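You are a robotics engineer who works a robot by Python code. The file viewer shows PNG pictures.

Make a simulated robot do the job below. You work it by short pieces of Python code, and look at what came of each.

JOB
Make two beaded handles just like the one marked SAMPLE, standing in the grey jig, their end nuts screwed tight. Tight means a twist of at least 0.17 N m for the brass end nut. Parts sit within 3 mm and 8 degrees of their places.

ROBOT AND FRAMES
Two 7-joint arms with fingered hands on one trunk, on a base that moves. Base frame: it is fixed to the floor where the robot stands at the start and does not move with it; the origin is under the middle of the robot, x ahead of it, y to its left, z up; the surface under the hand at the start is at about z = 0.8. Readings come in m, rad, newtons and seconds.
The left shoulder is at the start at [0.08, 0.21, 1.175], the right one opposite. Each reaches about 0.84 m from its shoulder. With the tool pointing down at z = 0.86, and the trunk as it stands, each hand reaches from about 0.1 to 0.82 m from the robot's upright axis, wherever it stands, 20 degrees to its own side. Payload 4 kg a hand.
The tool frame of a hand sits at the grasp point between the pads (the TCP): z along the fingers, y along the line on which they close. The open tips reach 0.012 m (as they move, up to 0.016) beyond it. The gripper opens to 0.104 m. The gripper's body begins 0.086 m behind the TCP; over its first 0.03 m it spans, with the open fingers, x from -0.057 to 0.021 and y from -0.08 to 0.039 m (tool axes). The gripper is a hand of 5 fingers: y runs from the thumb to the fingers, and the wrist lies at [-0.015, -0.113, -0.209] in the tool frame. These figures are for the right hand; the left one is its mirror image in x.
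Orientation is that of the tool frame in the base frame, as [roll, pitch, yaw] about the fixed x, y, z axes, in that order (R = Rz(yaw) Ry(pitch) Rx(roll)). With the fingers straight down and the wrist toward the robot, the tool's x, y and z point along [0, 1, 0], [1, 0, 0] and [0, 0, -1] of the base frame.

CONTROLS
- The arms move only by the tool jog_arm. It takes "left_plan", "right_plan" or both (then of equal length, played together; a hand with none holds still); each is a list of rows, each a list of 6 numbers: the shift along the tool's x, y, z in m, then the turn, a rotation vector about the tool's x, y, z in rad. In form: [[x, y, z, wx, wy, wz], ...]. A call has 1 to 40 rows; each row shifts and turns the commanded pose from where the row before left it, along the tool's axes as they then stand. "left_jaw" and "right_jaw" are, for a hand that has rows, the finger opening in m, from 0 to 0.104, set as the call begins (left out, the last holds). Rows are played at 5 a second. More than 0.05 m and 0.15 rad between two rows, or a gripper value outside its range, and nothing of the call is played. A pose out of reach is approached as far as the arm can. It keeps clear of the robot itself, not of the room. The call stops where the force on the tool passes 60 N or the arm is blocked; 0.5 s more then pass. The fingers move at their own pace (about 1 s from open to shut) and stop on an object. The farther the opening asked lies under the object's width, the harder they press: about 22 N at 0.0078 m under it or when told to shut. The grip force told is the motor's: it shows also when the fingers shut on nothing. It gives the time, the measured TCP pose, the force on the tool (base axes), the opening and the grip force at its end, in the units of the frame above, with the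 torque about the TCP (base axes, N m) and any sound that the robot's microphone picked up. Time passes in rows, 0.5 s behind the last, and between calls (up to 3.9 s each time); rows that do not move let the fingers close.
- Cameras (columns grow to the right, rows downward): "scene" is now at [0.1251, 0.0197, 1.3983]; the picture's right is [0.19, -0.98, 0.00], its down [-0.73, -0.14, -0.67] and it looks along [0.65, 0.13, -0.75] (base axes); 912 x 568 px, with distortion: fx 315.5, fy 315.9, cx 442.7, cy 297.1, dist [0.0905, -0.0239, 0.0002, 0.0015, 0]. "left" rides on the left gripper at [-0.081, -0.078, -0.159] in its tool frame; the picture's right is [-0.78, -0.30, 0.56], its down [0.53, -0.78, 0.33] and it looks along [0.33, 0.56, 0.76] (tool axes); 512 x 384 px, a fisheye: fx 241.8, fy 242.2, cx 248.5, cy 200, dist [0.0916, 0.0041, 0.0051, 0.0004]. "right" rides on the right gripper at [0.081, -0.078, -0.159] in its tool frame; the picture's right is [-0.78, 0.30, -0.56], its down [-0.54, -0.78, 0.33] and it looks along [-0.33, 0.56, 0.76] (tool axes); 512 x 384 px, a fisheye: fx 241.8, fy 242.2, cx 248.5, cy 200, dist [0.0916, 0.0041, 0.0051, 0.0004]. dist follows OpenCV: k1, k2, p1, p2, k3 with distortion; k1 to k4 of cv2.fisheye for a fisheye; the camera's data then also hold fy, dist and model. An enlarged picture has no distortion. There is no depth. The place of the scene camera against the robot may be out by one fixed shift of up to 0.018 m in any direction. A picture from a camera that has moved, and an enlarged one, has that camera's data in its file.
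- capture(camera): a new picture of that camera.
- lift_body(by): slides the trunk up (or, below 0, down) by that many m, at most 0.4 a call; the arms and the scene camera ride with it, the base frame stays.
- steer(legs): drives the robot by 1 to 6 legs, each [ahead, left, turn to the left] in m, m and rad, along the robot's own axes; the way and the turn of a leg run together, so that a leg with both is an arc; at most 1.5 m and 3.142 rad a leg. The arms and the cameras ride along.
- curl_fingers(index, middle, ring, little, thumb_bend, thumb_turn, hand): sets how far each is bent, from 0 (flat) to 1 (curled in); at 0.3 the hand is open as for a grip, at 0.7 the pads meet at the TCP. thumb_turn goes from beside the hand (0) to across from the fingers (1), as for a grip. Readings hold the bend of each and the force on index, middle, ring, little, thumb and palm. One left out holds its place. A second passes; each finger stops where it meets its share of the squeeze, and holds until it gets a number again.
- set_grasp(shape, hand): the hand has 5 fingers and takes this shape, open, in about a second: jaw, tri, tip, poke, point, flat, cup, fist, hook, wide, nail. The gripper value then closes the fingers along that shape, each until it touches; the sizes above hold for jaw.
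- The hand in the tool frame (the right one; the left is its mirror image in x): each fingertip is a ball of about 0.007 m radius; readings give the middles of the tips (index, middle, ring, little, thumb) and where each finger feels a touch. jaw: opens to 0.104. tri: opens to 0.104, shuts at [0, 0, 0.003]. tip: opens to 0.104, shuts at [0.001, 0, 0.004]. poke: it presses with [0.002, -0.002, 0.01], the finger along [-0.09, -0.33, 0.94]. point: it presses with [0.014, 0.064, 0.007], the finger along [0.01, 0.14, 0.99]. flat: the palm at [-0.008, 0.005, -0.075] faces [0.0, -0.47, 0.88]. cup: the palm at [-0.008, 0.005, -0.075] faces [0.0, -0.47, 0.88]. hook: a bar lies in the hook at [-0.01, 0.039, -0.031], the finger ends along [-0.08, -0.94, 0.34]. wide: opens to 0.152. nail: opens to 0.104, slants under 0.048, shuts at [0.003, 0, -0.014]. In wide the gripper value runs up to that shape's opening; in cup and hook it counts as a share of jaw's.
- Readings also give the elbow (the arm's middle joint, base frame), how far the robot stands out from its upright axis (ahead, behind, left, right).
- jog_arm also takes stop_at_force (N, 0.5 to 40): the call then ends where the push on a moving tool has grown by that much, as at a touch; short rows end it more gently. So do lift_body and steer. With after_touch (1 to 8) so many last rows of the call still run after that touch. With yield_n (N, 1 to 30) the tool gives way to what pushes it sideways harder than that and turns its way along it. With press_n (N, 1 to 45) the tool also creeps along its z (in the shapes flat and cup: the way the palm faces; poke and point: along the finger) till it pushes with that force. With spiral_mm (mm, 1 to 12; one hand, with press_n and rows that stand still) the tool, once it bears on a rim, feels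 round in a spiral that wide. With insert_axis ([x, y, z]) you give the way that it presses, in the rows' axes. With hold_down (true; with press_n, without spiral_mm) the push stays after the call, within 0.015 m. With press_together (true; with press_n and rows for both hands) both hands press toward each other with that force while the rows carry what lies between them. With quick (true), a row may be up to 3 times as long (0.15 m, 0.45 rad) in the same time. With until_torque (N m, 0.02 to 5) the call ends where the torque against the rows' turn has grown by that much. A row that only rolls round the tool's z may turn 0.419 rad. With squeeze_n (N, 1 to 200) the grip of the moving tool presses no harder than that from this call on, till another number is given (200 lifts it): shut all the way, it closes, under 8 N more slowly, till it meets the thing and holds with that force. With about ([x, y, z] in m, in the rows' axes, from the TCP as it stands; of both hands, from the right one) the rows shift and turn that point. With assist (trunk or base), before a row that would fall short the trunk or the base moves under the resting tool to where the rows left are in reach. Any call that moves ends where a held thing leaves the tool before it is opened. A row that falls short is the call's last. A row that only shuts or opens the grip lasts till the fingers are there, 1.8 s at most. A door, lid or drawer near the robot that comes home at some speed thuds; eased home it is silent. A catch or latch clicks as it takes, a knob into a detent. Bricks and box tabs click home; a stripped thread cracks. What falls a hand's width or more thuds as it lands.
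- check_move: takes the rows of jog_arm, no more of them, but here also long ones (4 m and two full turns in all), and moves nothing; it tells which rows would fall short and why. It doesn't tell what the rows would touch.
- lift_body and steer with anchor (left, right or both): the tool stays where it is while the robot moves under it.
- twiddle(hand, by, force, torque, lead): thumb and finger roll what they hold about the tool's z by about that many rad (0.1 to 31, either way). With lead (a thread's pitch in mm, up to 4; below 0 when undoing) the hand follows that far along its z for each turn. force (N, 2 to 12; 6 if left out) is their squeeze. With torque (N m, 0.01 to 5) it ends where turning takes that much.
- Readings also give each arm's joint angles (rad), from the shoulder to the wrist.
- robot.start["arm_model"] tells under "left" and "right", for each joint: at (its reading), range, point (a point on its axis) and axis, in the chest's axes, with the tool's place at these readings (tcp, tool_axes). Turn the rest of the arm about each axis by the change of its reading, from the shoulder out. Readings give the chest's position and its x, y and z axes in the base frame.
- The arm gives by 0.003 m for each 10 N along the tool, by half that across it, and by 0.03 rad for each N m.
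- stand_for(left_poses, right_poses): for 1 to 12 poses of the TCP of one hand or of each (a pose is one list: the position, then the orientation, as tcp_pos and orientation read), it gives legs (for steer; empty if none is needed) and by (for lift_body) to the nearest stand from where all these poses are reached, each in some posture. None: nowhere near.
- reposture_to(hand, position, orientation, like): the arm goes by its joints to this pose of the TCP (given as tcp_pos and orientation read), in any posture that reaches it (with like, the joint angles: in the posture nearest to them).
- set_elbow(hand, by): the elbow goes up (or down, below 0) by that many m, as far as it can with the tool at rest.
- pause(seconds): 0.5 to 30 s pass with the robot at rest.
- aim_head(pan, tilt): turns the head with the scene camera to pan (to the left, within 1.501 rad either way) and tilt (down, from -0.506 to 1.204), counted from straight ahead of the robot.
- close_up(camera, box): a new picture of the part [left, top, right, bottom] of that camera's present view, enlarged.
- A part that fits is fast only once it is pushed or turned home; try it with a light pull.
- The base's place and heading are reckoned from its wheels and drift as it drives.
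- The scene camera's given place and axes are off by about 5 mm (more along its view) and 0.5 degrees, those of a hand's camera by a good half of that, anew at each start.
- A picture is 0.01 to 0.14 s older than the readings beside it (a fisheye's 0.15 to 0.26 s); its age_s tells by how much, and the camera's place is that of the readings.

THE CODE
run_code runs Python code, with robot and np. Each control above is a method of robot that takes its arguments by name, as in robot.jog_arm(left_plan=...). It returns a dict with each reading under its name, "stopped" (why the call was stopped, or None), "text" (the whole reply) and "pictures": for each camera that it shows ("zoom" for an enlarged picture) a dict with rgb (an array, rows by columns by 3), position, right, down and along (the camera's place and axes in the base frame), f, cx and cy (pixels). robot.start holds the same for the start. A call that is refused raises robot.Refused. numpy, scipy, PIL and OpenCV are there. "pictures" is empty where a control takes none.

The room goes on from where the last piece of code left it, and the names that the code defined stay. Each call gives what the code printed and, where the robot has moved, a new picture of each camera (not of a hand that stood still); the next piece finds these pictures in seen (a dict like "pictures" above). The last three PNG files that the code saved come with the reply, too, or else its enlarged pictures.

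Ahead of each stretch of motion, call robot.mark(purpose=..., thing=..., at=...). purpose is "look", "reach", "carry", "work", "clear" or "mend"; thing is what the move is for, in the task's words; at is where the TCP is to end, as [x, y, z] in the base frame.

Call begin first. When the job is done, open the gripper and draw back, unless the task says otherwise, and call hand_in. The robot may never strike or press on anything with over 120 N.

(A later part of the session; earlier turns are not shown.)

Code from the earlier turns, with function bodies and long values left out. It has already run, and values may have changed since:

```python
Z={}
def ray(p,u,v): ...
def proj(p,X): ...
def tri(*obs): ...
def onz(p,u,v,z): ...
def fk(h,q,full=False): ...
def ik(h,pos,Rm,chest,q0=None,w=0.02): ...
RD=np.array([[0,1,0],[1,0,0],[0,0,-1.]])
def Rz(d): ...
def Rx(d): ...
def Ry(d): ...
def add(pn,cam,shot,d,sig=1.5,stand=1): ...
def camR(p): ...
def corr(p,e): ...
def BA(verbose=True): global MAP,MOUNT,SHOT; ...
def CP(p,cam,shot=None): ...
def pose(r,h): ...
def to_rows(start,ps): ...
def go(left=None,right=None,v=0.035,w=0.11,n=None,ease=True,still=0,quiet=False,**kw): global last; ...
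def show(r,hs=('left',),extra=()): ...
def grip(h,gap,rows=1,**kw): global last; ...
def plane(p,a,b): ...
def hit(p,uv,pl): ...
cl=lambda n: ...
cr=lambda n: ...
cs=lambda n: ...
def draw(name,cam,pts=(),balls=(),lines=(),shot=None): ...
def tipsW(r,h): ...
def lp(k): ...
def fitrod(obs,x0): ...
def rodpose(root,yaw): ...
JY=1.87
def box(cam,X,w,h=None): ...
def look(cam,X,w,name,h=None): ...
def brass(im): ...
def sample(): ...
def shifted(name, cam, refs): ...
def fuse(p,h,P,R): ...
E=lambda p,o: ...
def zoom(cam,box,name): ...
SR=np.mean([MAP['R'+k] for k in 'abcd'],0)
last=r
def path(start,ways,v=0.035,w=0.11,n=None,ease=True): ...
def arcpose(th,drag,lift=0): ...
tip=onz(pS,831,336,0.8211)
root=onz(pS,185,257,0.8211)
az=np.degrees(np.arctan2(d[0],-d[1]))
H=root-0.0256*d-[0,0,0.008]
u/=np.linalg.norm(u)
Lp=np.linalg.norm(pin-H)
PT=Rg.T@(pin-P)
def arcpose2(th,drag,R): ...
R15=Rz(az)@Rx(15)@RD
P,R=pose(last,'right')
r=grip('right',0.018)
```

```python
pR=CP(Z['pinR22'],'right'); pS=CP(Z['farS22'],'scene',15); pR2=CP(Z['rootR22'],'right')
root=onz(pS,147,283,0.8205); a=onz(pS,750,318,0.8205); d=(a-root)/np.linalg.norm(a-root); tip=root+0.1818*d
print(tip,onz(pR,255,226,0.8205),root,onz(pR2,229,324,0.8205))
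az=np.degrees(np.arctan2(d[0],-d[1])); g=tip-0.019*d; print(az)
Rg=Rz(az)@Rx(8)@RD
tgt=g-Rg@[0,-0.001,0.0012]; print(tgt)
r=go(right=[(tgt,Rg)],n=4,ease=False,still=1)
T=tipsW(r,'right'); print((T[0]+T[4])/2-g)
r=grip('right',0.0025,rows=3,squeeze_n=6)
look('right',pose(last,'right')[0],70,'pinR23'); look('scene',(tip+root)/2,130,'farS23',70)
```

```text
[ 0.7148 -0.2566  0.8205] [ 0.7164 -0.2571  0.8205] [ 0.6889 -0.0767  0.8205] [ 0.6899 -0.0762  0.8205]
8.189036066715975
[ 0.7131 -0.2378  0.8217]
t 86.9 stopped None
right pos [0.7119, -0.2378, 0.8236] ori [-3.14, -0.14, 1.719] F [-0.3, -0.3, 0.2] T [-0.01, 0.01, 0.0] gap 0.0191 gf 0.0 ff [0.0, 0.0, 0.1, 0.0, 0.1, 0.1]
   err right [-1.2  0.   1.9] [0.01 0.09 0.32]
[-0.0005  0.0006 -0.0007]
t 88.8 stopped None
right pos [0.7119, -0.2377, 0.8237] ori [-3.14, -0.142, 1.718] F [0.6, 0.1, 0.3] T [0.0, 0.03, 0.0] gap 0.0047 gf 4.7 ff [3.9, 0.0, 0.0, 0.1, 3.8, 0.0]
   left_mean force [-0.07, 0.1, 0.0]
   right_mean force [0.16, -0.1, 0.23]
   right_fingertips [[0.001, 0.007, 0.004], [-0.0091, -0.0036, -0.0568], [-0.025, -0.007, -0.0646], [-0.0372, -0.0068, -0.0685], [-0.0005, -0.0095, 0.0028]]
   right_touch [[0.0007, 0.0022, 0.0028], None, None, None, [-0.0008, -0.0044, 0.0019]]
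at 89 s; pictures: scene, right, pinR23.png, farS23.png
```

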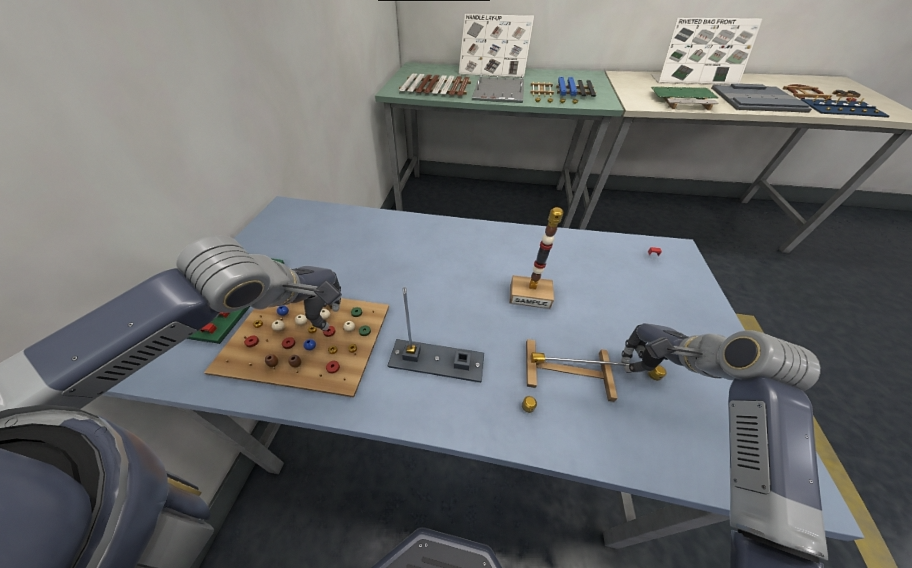

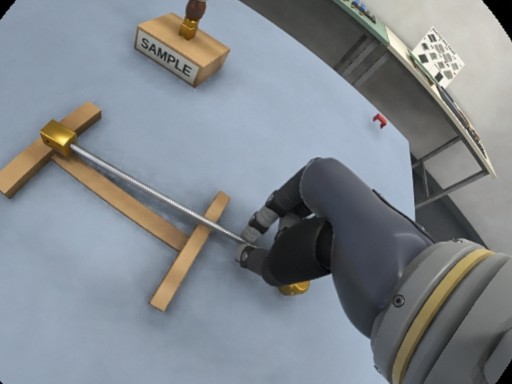

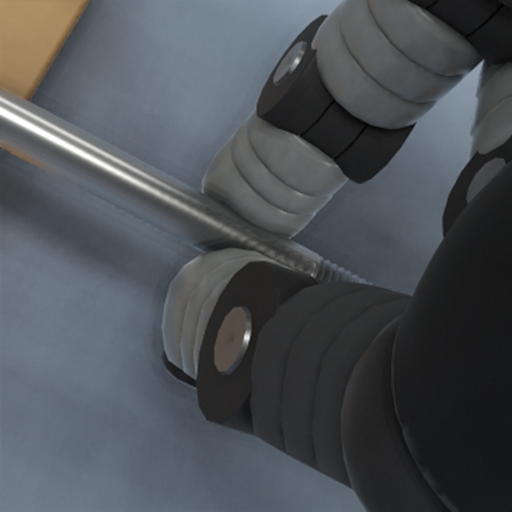

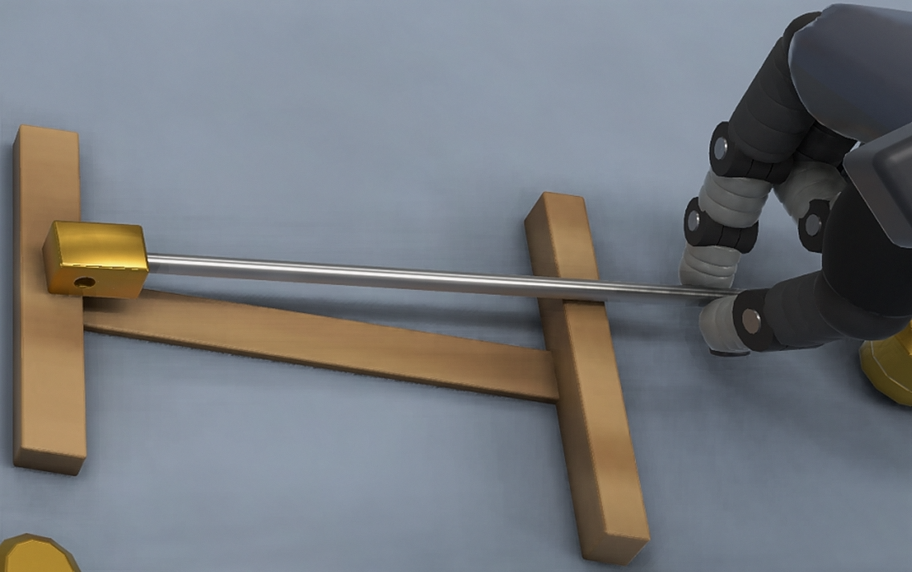

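```python
H=root-0.0256*d-[0,0,0.008]
T=tipsW(last,'right'); pin=(T[0]+T[4])/2
u=(pin-H)*[1,1,0]; u/=np.linalg.norm(u)
Lp=np.linalg.norm(pin-H); print(H,Lp,np.degrees(np.arcsin((pin-H)[2]/Lp)))
P,Rg=pose(last,'right'); PT=Rg.T@(pin-P)
robot.mark(purpose='carry',thing='far rod to the right socket of the jig',at=[0.648,0.093,1.0])
def contact(r,h,th=None):
    T=np.array(r[h+'_fingertips']); C=r.get(h+'_touch')
    if C is None or C[0] is None or C[4] is None: print('no contact'); return None
    o=np.array([np.array(C[0])-T[0],np.array(C[4])-T[4]])*1000
    if th is None: print('offsets',o); return o
    n=pose(r,h)[1].T@(-np.sin(np.radians(th))*u+np.cos(np.radians(th))*np.array([0,0,1]))
    print('offset up/in',o@n); return o@n
contact(last,'right',0)
r=go(right=[arcpose(12,0),arcpose(25,0.001)],v=0.014)
contact(r,'right',23)
look('right',pose(last,'right')[0],70,'pinR24')
```

```text
[ 0.6853 -0.0513  0.8125] 0.18769914492659898 2.4035296015183207
offset up/in [1.153  0.8404]
t 90.9 stopped None
right pos [0.711, -0.2229, 0.8946] ori [-3.14, -0.14, 1.718] F [0.6, -1.1, -0.9] T [-0.02, 0.03, 0.0] gap 0.0036 gf 3.3 ff [3.5, 0.0, 0.0, 0.0, 3.3, 0.0]
   right_touch [[0.0021, 0.0018, 0.0035], None, None, None, [0.001, -0.0038, 0.0019]]
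   err right [ 1.3 -1.5 -0.6] [-0.11 -0.02  0.  ]
offset up/in [0.9779 1.8547]
at 91 s; pictures: scene, right, pinR24.png
```

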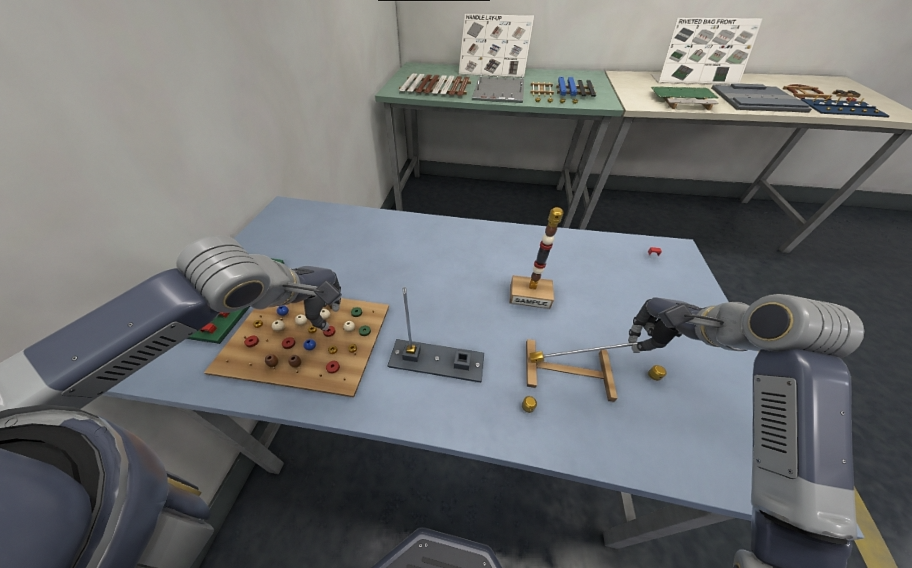

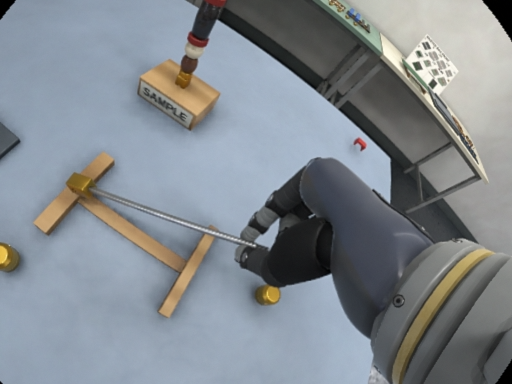

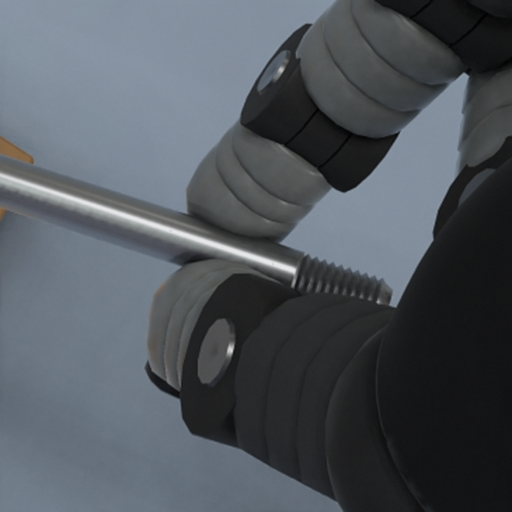

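```python
Rt=lambda t: Rz(az)@Rx(t)@RD
ws=[arcpose2(38,0.002,Rt(2)),arcpose2(52,0.003,Rt(-4))]
wsb=[arcpose2(66,0.003,Rt(-11)),arcpose2(80,0.003,Rt(-17)),arcpose2(92,0.003,Rt(-22))]
Re=Rz(JY)@Rx(-22)@RD
end=np.array([SR[0],SR[1],SR[2]+0.007+Lp])-Re@PT
ws2=[(wsb[-1][0]+[-0.003,0.006,0.03],Rt(-22)),(np.array([0.66,0.05,end[2]+0.015]),Re),(end,Re),(end-[0,0,0.03],Re)]
st=pose(last,'right'); chk=robot.check_move(right_plan=to_rows(st,ws+wsb+ws2)); print(chk['text'][:300])
if 'every row' in chk['text']:
    r=go(right=ws,v=0.014); contact(r,'right',50); print(r['right_fingertips'])
look('right',pose(last,'right')[0],70,'pinR25')
```

```text
every row is in reach
right fingertips at the last pose, as now bent (base frame): [[0.657, 0.095, 0.992], [0.646, 0.109, 1.051], [0.644, 0.095, 1.064], [0.643, 0.086, 1.073], [0.64, 0.094, 0.993]]
t 93.2 stopped None
right pos [0.7027, -0.1676, 0.9637] ori [3.137, 0.068, 1.709] F [0.5, 0.1, -0.5] T [-0.01, -0.01, 0.01] gap 0.005 gf 3.5 ff [2.1, 0.1, 0.1, 0.0, 2.1, 0.0]
   right_touch [[0.0021, 0.0016, 0.0021], None, None, None, [0.0007, -0.0044, 0.0015]]
   err right [ 0.2  1.1 -0.1] [ 0.14 -0.25 -0.25]
offset up/in [2.9178 1.9997]
[[0.0006, 0.0079, 0.0048], [-0.0092, -0.0031, -0.0517], [-0.0243, -0.0072, -0.0586], [-0.035, -0.0082, -0.0651], [-0.0004, -0.0095, 0.0032]]
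at 93 s; pictures: scene, right, pinR25.png
```

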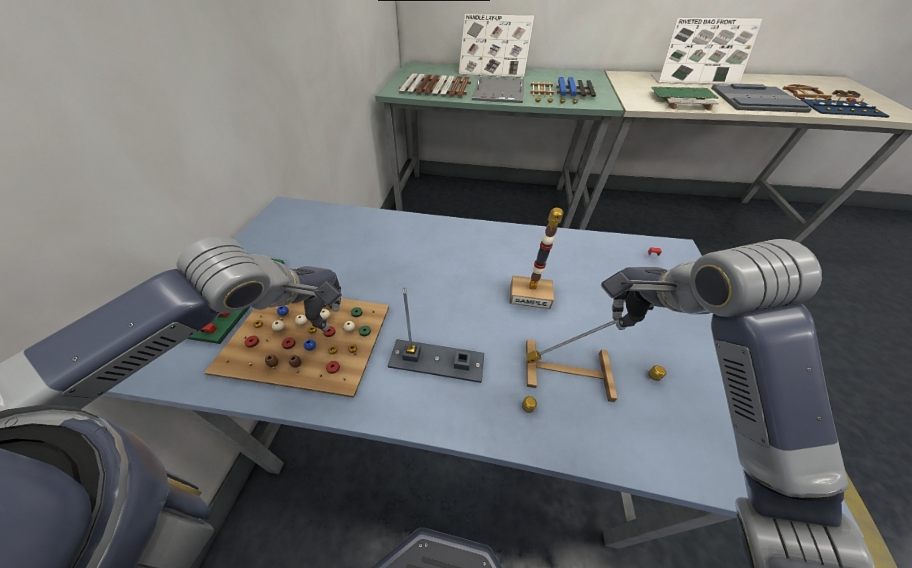

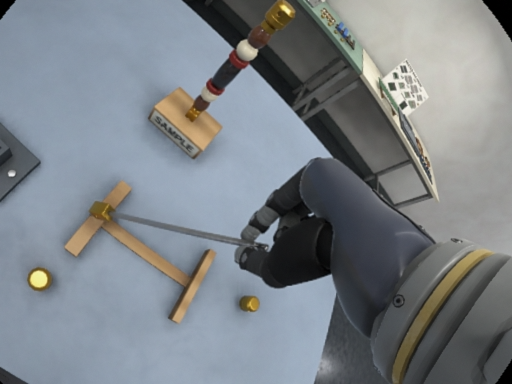

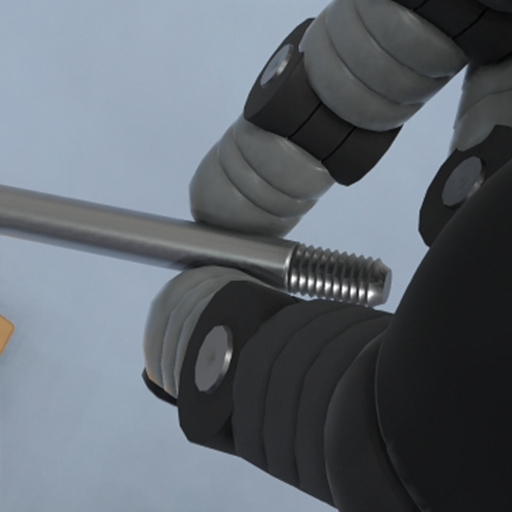

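```python
look('scene',H+[0,-0.005,0.01],45,'headS26',32); look('right',H+[0,-0.005,0.01],55,'headR26')
wsb=[arcpose2(th,dr,Rt(-4-(th-52))) for th,dr in ((64,0.005),(77,0.006),(90,0.006))]
st=pose(last,'right'); print(robot.check_move(right_plan=to_rows(st,path(st,wsb,v=0.02)))['text'][:300])
for yw in (JY,JY+90):
    Re=Rz(yw)@Rx(-44)@RD; end=np.array([SR[0],SR[1],SR[2]+0.007+Lp])-Re@PT
    ws2=[(wsb[-1][0]+[-0.003,0.006,0.03],wsb[-1][1]),(end,Re),(end-[0,0,0.03],Re)]
    print(yw,robot.check_move(right_plan=to_rows(st,wsb+ws2))['text'][:400])
```

```text
every row is in reach
right fingertips at the last pose, as now bent (base frame): [[0.694, -0.055, 0.999], [0.679, -0.028, 1.046], [0.676, -0.035, 1.063], [0.676, -0.039, 1.075], [0.676, -0.058, 1.0]]
1.87 every row is in reach
right fingertips at the last pose, as now bent (base frame): [[0.657, 0.094, 0.992], [0.645, 0.124, 1.038], [0.641, 0.118, 1.055], [0.64, 0.114, 1.067], [0.639, 0.093, 0.993]]
91.87 every row is in reach
right fingertips at the last pose, as now bent (base frame): [[0.647, 0.102, 0.992], [0.616, 0.09, 1.038], [0.623, 0.087, 1.055], [0.626, 0.086, 1.067], [0.648, 0.084, 0.993]]
at 93 s; pictures: scene, headS26.png, headR26.png
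```

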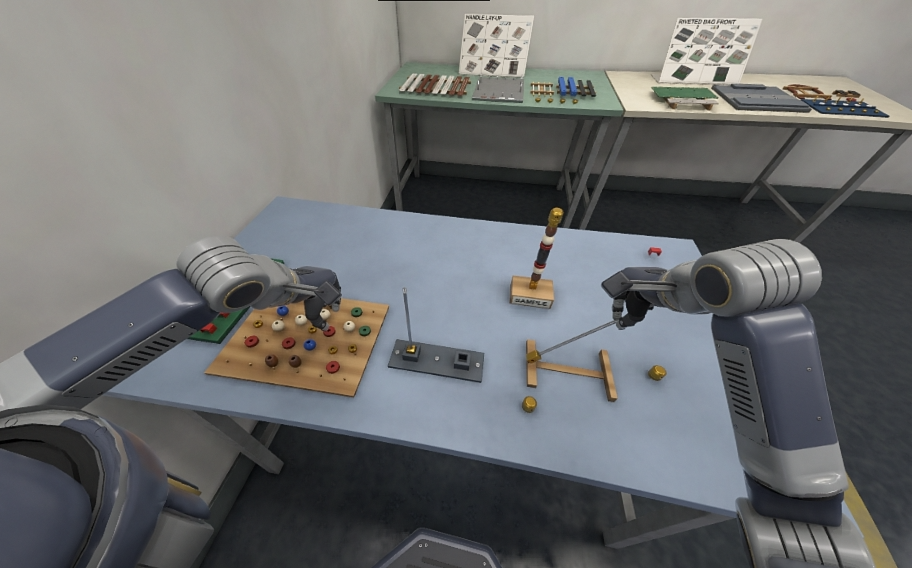

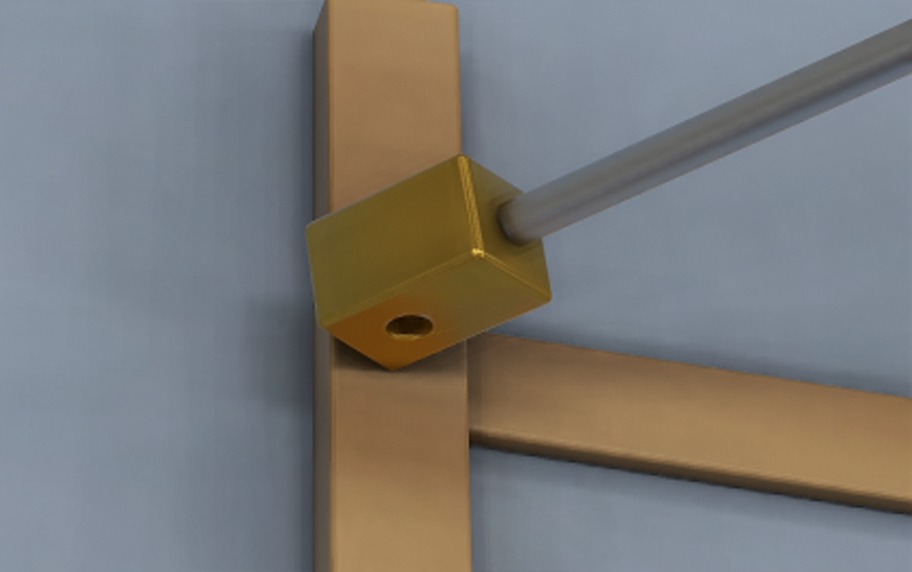

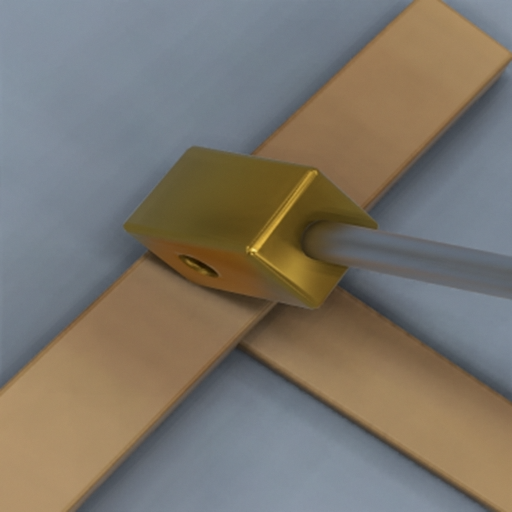

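```python
robot.mark(purpose='mend',thing='far rod, stand it on its head for a centred pinch',at=[0.686,-0.052,1.003])
P,R=pose(last,'right'); pin=P+R@PT
He=onz(CP(Z['headS26'],'scene',15),393,371,0.8128)+Rz(az)@[0.0075,0,0]
Lp=np.linalg.norm(pin-He); th0=np.degrees(np.arcsin((pin-He)[2]/Lp)); print(He,H,Lp,th0)
H=He
wsb=[arcpose2(th,dr,Rt(-4-(th-th0))) for th,dr in ((th0+3,0.004),(th0+10,0.007),(75,0.0075),(91,0.0075))]
r=go(right=wsb,v=0.012,w=0.06,ease='cos',still=1); contact(r,'right',89); print(r['right_fingertips'])
look('scene',H+[0,-0.005,0.01],45,'headS27',32); look('right',H+[0,-0.005,0.01],55,'headR27'); look('right',pose(last,'right')[0],70,'pinR27')
```

```text
[ 0.6832 -0.0496  0.8128] [ 0.6853 -0.0513  0.8125] 0.18986999284448003 50.9657188249156
t 97.5 stopped None
right pos [0.6838, -0.0493, 1.0051] ori [-3.133, 0.766, 1.719] F [-0.9, -0.3, 0.0] T [0.0, -0.05, -0.01] gap 0.0045 gf 2.9 ff [2.3, 0.1, 0.0, 0.1, 2.2, 0.0]
   right_touch [[0.0018, 0.0024, 0.0026], None, None, None, [0.0024, -0.0039, 0.0023]]
   err right [-0.9  2.1 -0.2] [ 0.09  0.37 -0.04]
offset up/in [0.3825 1.8121]
[[0.0021, 0.0081, 0.0035], [-0.0077, -0.0031, -0.0529], [-0.0251, -0.0059, -0.0613], [-0.0357, -0.0069, -0.066], [0.0006, -0.01, 0.003]]
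at 98 s; pictures: scene, right, headS27.png, headR27.png, pinR27.png
```

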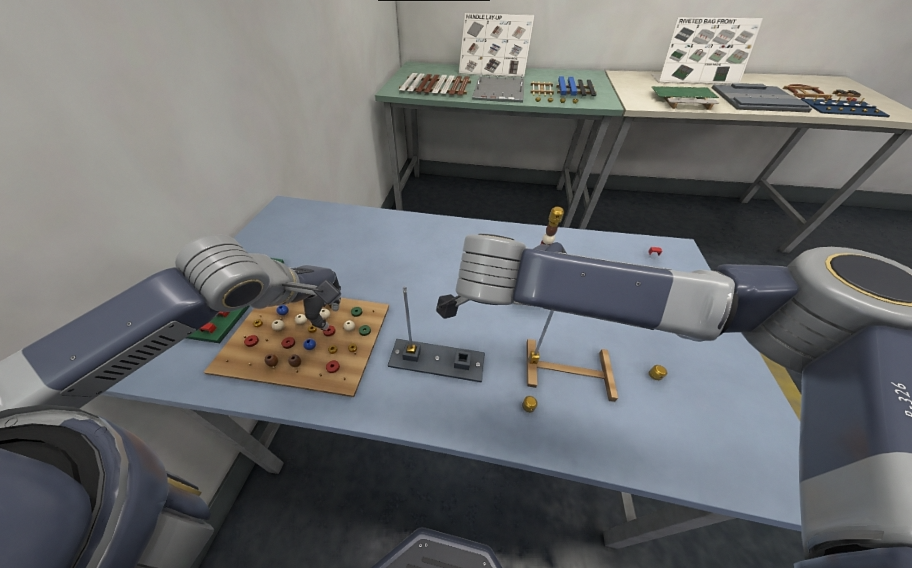

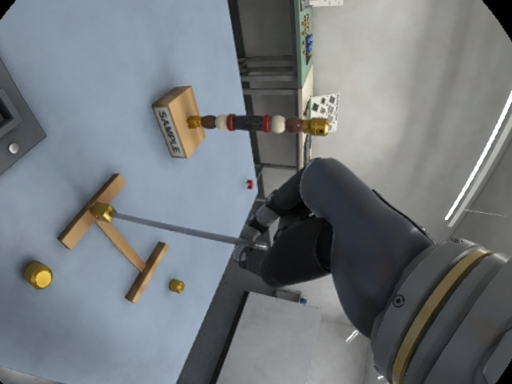

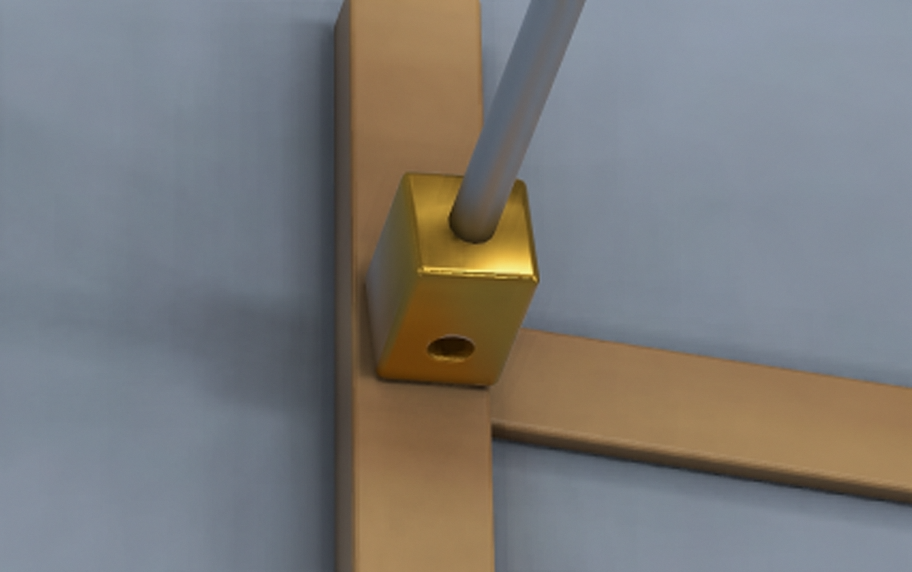

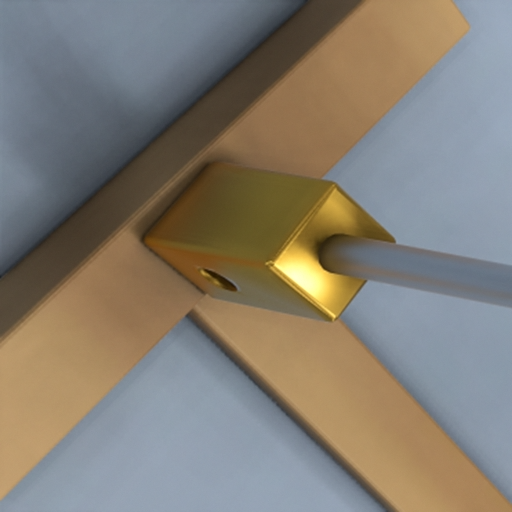

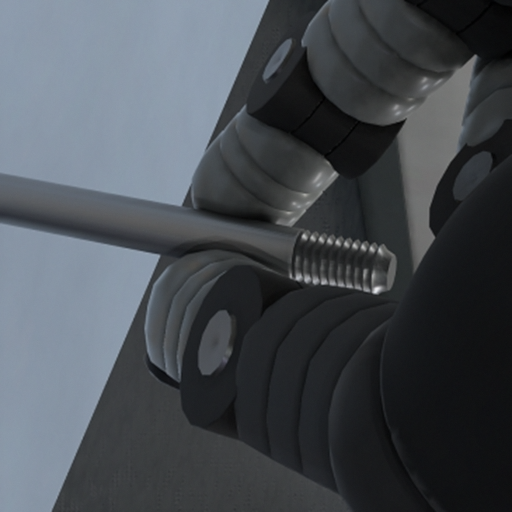

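```python
obs=[(CP(Z['headS27'],'scene'),{'t++':(406,173),'t+-':(524,180),'t--':(539,280),'t-+':(418,271),'b-+':(377,378),'b--':(493,387),'b++':(365,280)}),
(CP(Z['headR27'],'right'),{'t++':(333,182),'t+-':(396,242),'t--':(333,321),'t-+':(270,263),'b-+':(144,240),'b++':(211,163),'b--':(206,294)}),(CP(Z['pinR27'],'right'),{'tip':(390,270)})]
rp,rR=fitrod(obs,np.r_[0.683,-0.05,0.838,0,0,0.1])
T=tipsW(last,'right'); C=last['right_touch']; P,R=pose(last,'right'); cc=P+R@((np.array(C[0])+C[4])/2); print('pinch',(T[0]+T[4])/2,'rod at pinch',cc,(cc-rp)/np.linalg.norm(cc-rp))
print(robot.pause(seconds=0.5)['right_mean force'])
```

```text
res [ -2.  -3.   1.   0.   2.   3.  -0.   1.  -6.   2.  -2.   4.  -7.  -1.   6.  -0.   5.  -1.   5.   3.   1.   3.  -2.   0.   1.  -4.   7.   4. -18.
  -1.]
root [ 0.6835 -0.053   0.8363] end [ 0.6828 -0.0524  0.8107] axis [ 0.0275 -0.0216  0.9994] yaw 7.29444034993429
pinch [ 0.683  -0.0507  1.0018] rod at pinch [ 0.6831 -0.0496  1.0019] [-0.0028  0.0205  0.9998]
[-0.2, -0.25, 0.32]
at 98 s; pictures: scene
```

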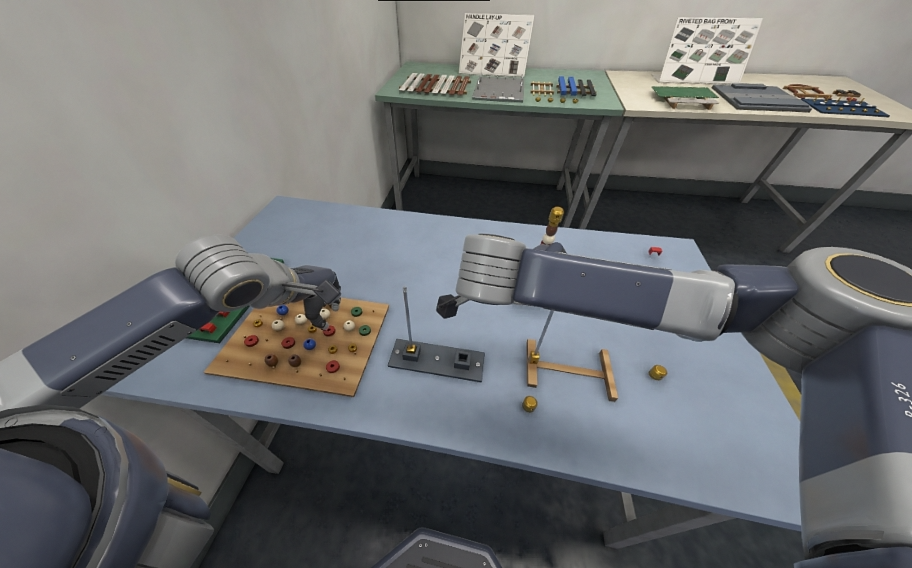

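```python
r=grip('right',0.016,rows=4)
look('right',pose(last,'right')[0],70,'pinR28'); look('scene',[0.683,-0.052,0.9],90,'rodS28',90); look('left',[0.683,-0.052,0.95],60,'rodL28')
```

```text
t 99.8 stopped None
right pos [0.6839, -0.0494, 1.005] ori [-3.133, 0.766, 1.719] F [-1.0, 0.6, -0.7] T [0.0, 0.0, -0.01] gap 0.018 gf 0.1 ff [0.0, 0.1, 0.0, 0.0, 0.1, 0.0]
   left_mean force [0.02, -0.05, 0.12]
   right_mean force [-0.11, 0.14, 0.09]
   right_fingertips [[0.0007, 0.0147, 0.0042], [-0.0087, -0.0028, -0.0474], [-0.0253, -0.0074, -0.0556], [-0.0363, -0.0077, -0.0623], [-0.0004, -0.016, 0.0027]]
at 100 s; pictures: scene, right, pinR28.png, rodS28.png, rodL28.png
```

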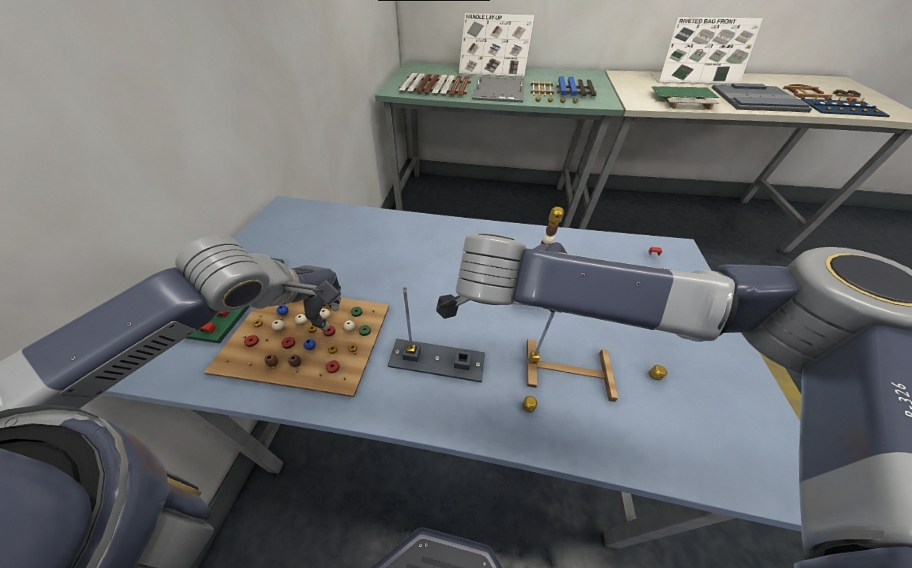

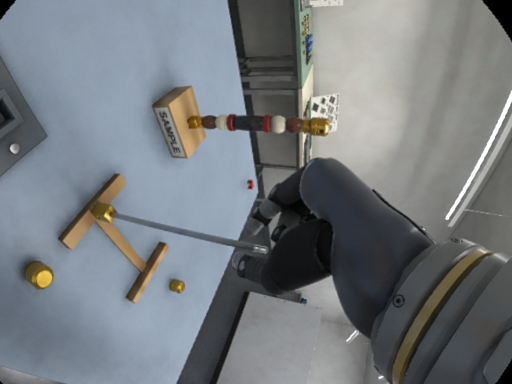

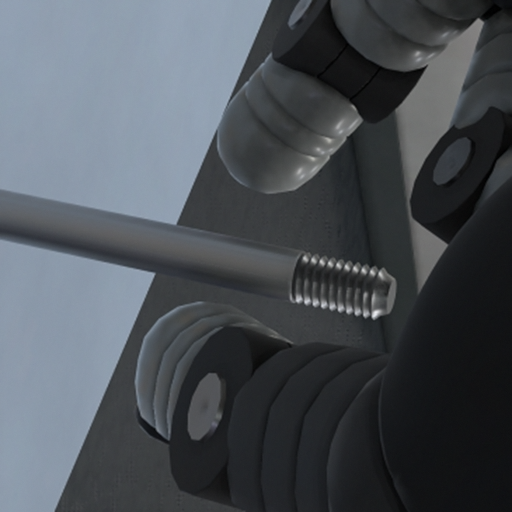

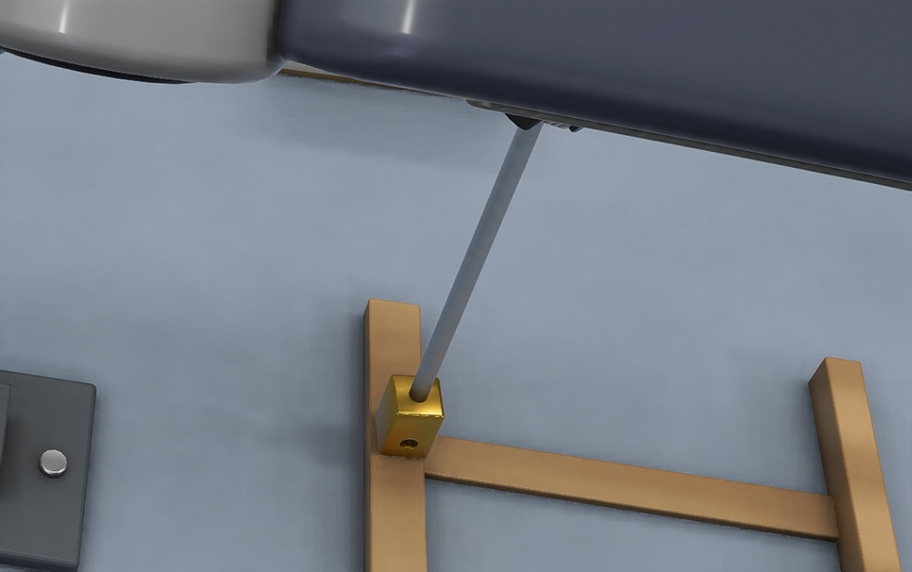

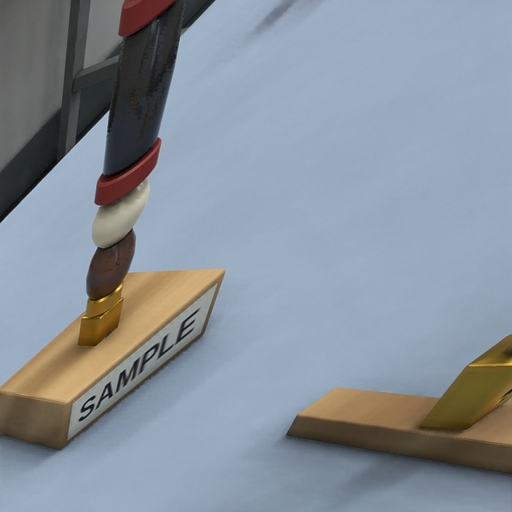

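```python
c=np.array([0.6825,-0.0527,1.0005]); PT0=np.array([0.0006,-0.0007,0.0036])
ws=[(c-Rt(t)@PT0,Rt(t)) for t in (-25,-5,15)]
r=go(right=ws,w=0.11,right_jaw=0.022,still=2)
T=tipsW(r,'right'); print((T[0]+T[4])/2-c)
look('right',c,70,'pinR29'); look('scene',c,45,'pinS29',32)
for n,cam in (('pinR29','right'),('pinS29','scene')): draw(n,cam,pts=[(T[0]+T[4])/2],balls=[(T[0],.007),(T[4],.007)],lines=[(c+[0,0,0.02],c-[0,0,0.1])])
```

```text
t 102.7 stopped None
right pos [0.6839, -0.056, 1.0041] ori [3.138, -0.26, 1.714] F [-0.8, 0.6, 0.0] T [0.02, -0.01, 0.02] gap 0.0227 gf 0.0 ff [0.1, 0.1, 0.0, 0.0, 0.0, 0.0]
   left_mean force [0.23, -0.01, -0.26]
   right_mean force [0.13, -0.19, -0.16]
   err right [ 0.5 -1.9  0.3] [-0.07 -0.21 -0.04]
[ 0.0011 -0.003   0.0002]
at 103 s; pictures: scene, right, pinR29.png, pinS29.png
```

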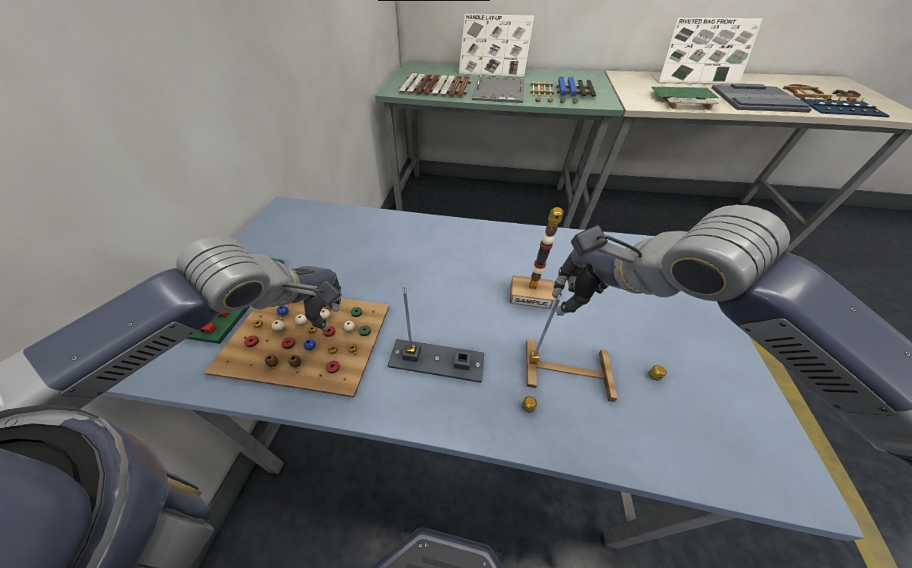

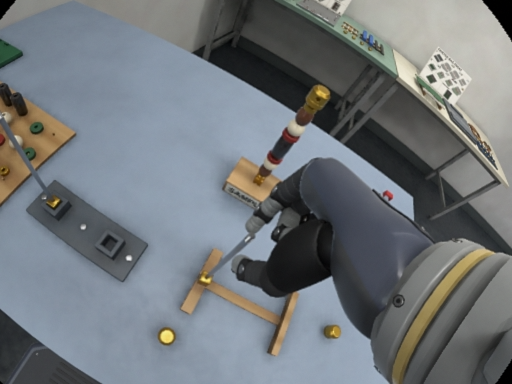

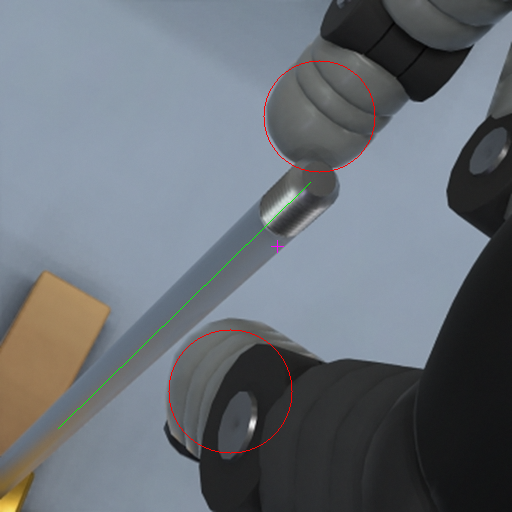

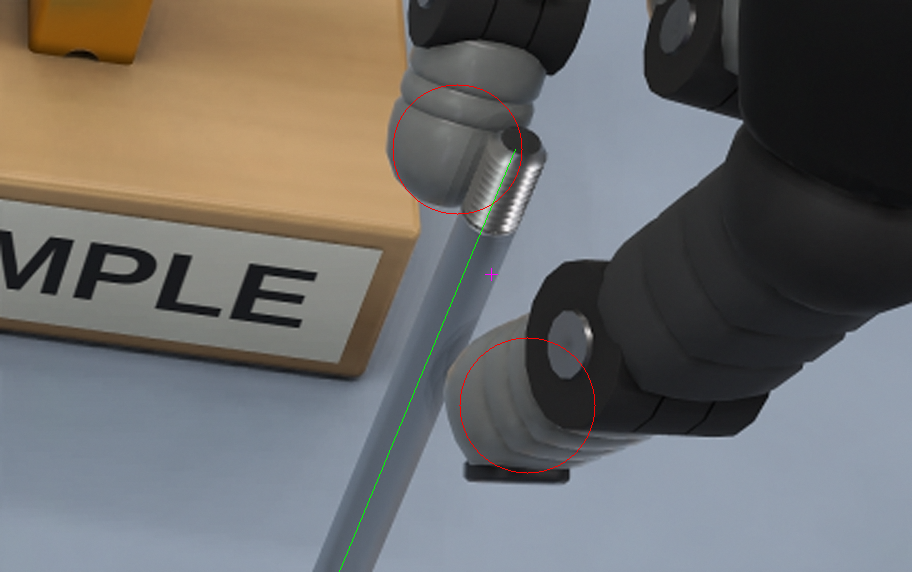

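```python
P,R=pose(last,'right')
r=go(right=[(P+[-0.0003,0.0014,0],R)],n=1,still=1)
r=grip('right',0.0015,rows=4,squeeze_n=6.5)
contact(r,'right',90)
look('right',c,70,'pinR30'); look('scene',c,45,'pinS30',32)
```

```text
t 103.2 stopped None
right pos [0.6834, -0.0535, 1.0032] ori [3.139, -0.259, 1.716] F [-0.4, 0.1, 0.6] T [0.01, -0.03, -0.02] gap 0.0227 gf 0.0 ff [0.0, 0.0, 0.0, 0.1, 0.1, 0.1]
   err right [-0.2  1.1 -0.9] [-0.06  0.05  0.13]
t 105.5 stopped None
right pos [0.6834, -0.0535, 1.0031] ori [3.14, -0.258, 1.715] F [-0.4, 0.0, -0.3] T [0.01, 0.0, -0.02] gap 0.0018 gf 6.4 ff [5.9, 0.1, 0.0, 0.0, 5.9, 0.0]
   left_mean force [0.03, -0.17, 0.09]
   right_mean force [0.01, 0.19, 0.2]
   right_fingertips [[0.0017, 0.0058, 0.0035], [-0.0088, -0.0029, -0.0572], [-0.0245, -0.0056, -0.0645], [-0.0369, -0.0067, -0.0694], [0.0002, -0.01, 0.0029]]
   right_touch [[0.0011, 0.0016, 0.0048], None, None, None, [0.0005, -0.0036, 0.0026]]
offset up/in [-0.285   0.2692]
at 106 s; pictures: scene, right, pinR30.png, pinS30.png
```

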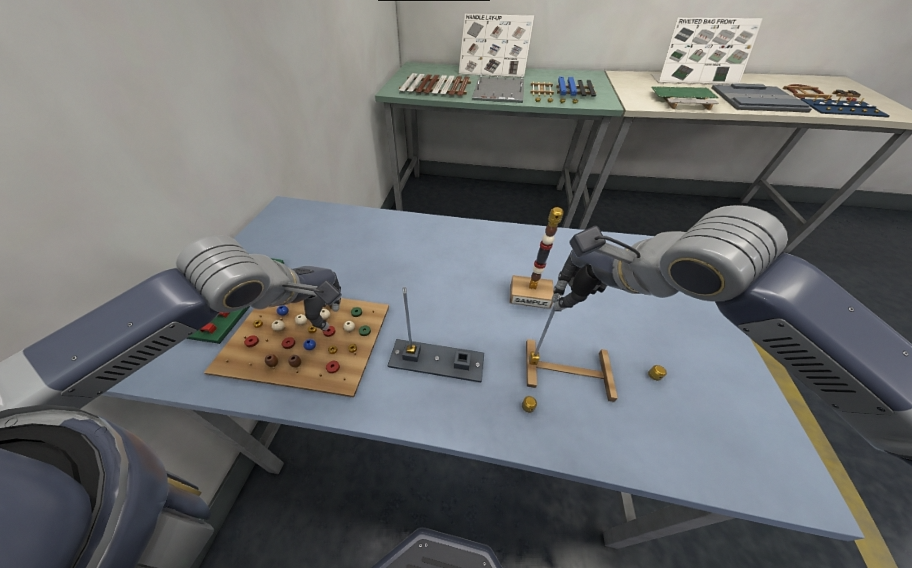

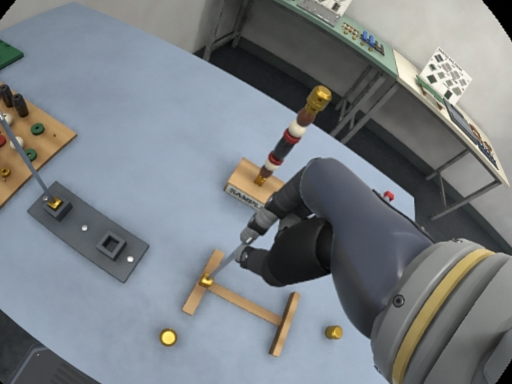

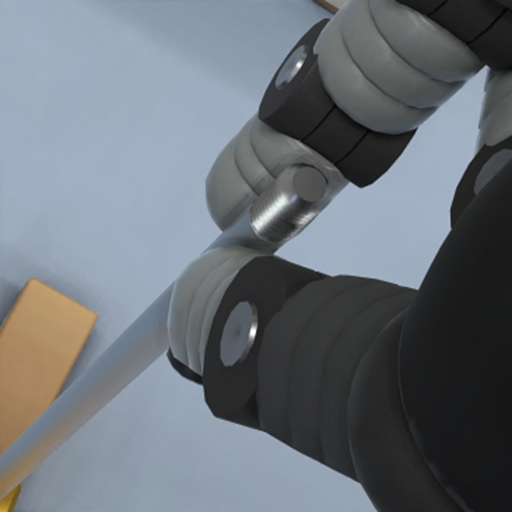

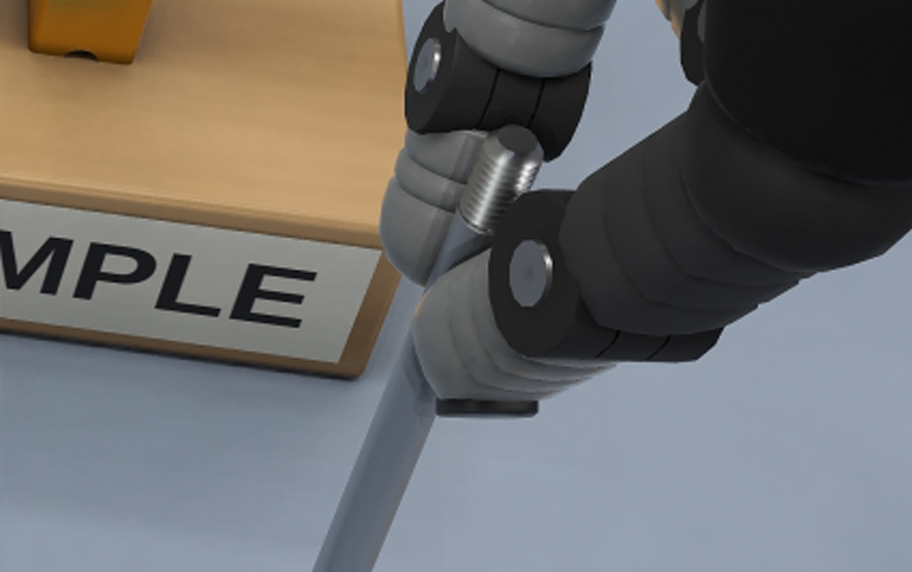

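```python
robot.mark(purpose='carry',thing='far rod to the right socket of the jig',at=[0.649,0.091,1.0])
P,R=pose(last,'right'); E0=np.array([0.6828,-0.0527,0.8128])
def mv(E,dy): return np.array(E)+Rz(dy)@(P-E0),Rz(dy)@R
ws=[mv(E0+[-0.001,0.004,0.012],0),mv(E0+[-0.012,0.05,0.03],-2),mv(SR+[0.006,-0.025,0.012],-4.5),mv(SR+[0,0,0.006],-5.5)]
r=go(right=ws,v=0.0105,ease='cos',still=4); contact(r,'right',90)
X=SR+[0,0,0.012]
look('scene',X,50,'ins2S',36); look('right',X,50,'ins2R'); look('left',X,50,'ins2L')
```

```text
t 111.3 stopped None
right pos [0.647, 0.0922, 1.0256] ori [3.139, -0.258, 1.624] F [0.1, -0.3, -0.8] T [0.01, 0.03, 0.03] gap 0.0013 gf 6.2 ff [5.8, 0.0, 0.0, 0.1, 5.7, 0.0]
   left_mean force [-0.42, 0.15, 0.29]
   right_mean force [0.0, 0.04, -0.74]
   right_touch [[0.001, 0.0022, 0.004], None, None, None, [0.0018, -0.0032, 0.0035]]
   err right [-1.9  0.3  1. ] [ 0.   -0.06  0.27]
offset up/in [-0.2507  1.1336]
at 111 s; pictures: scene, right, ins2S.png, ins2R.png, ins2L.png
```

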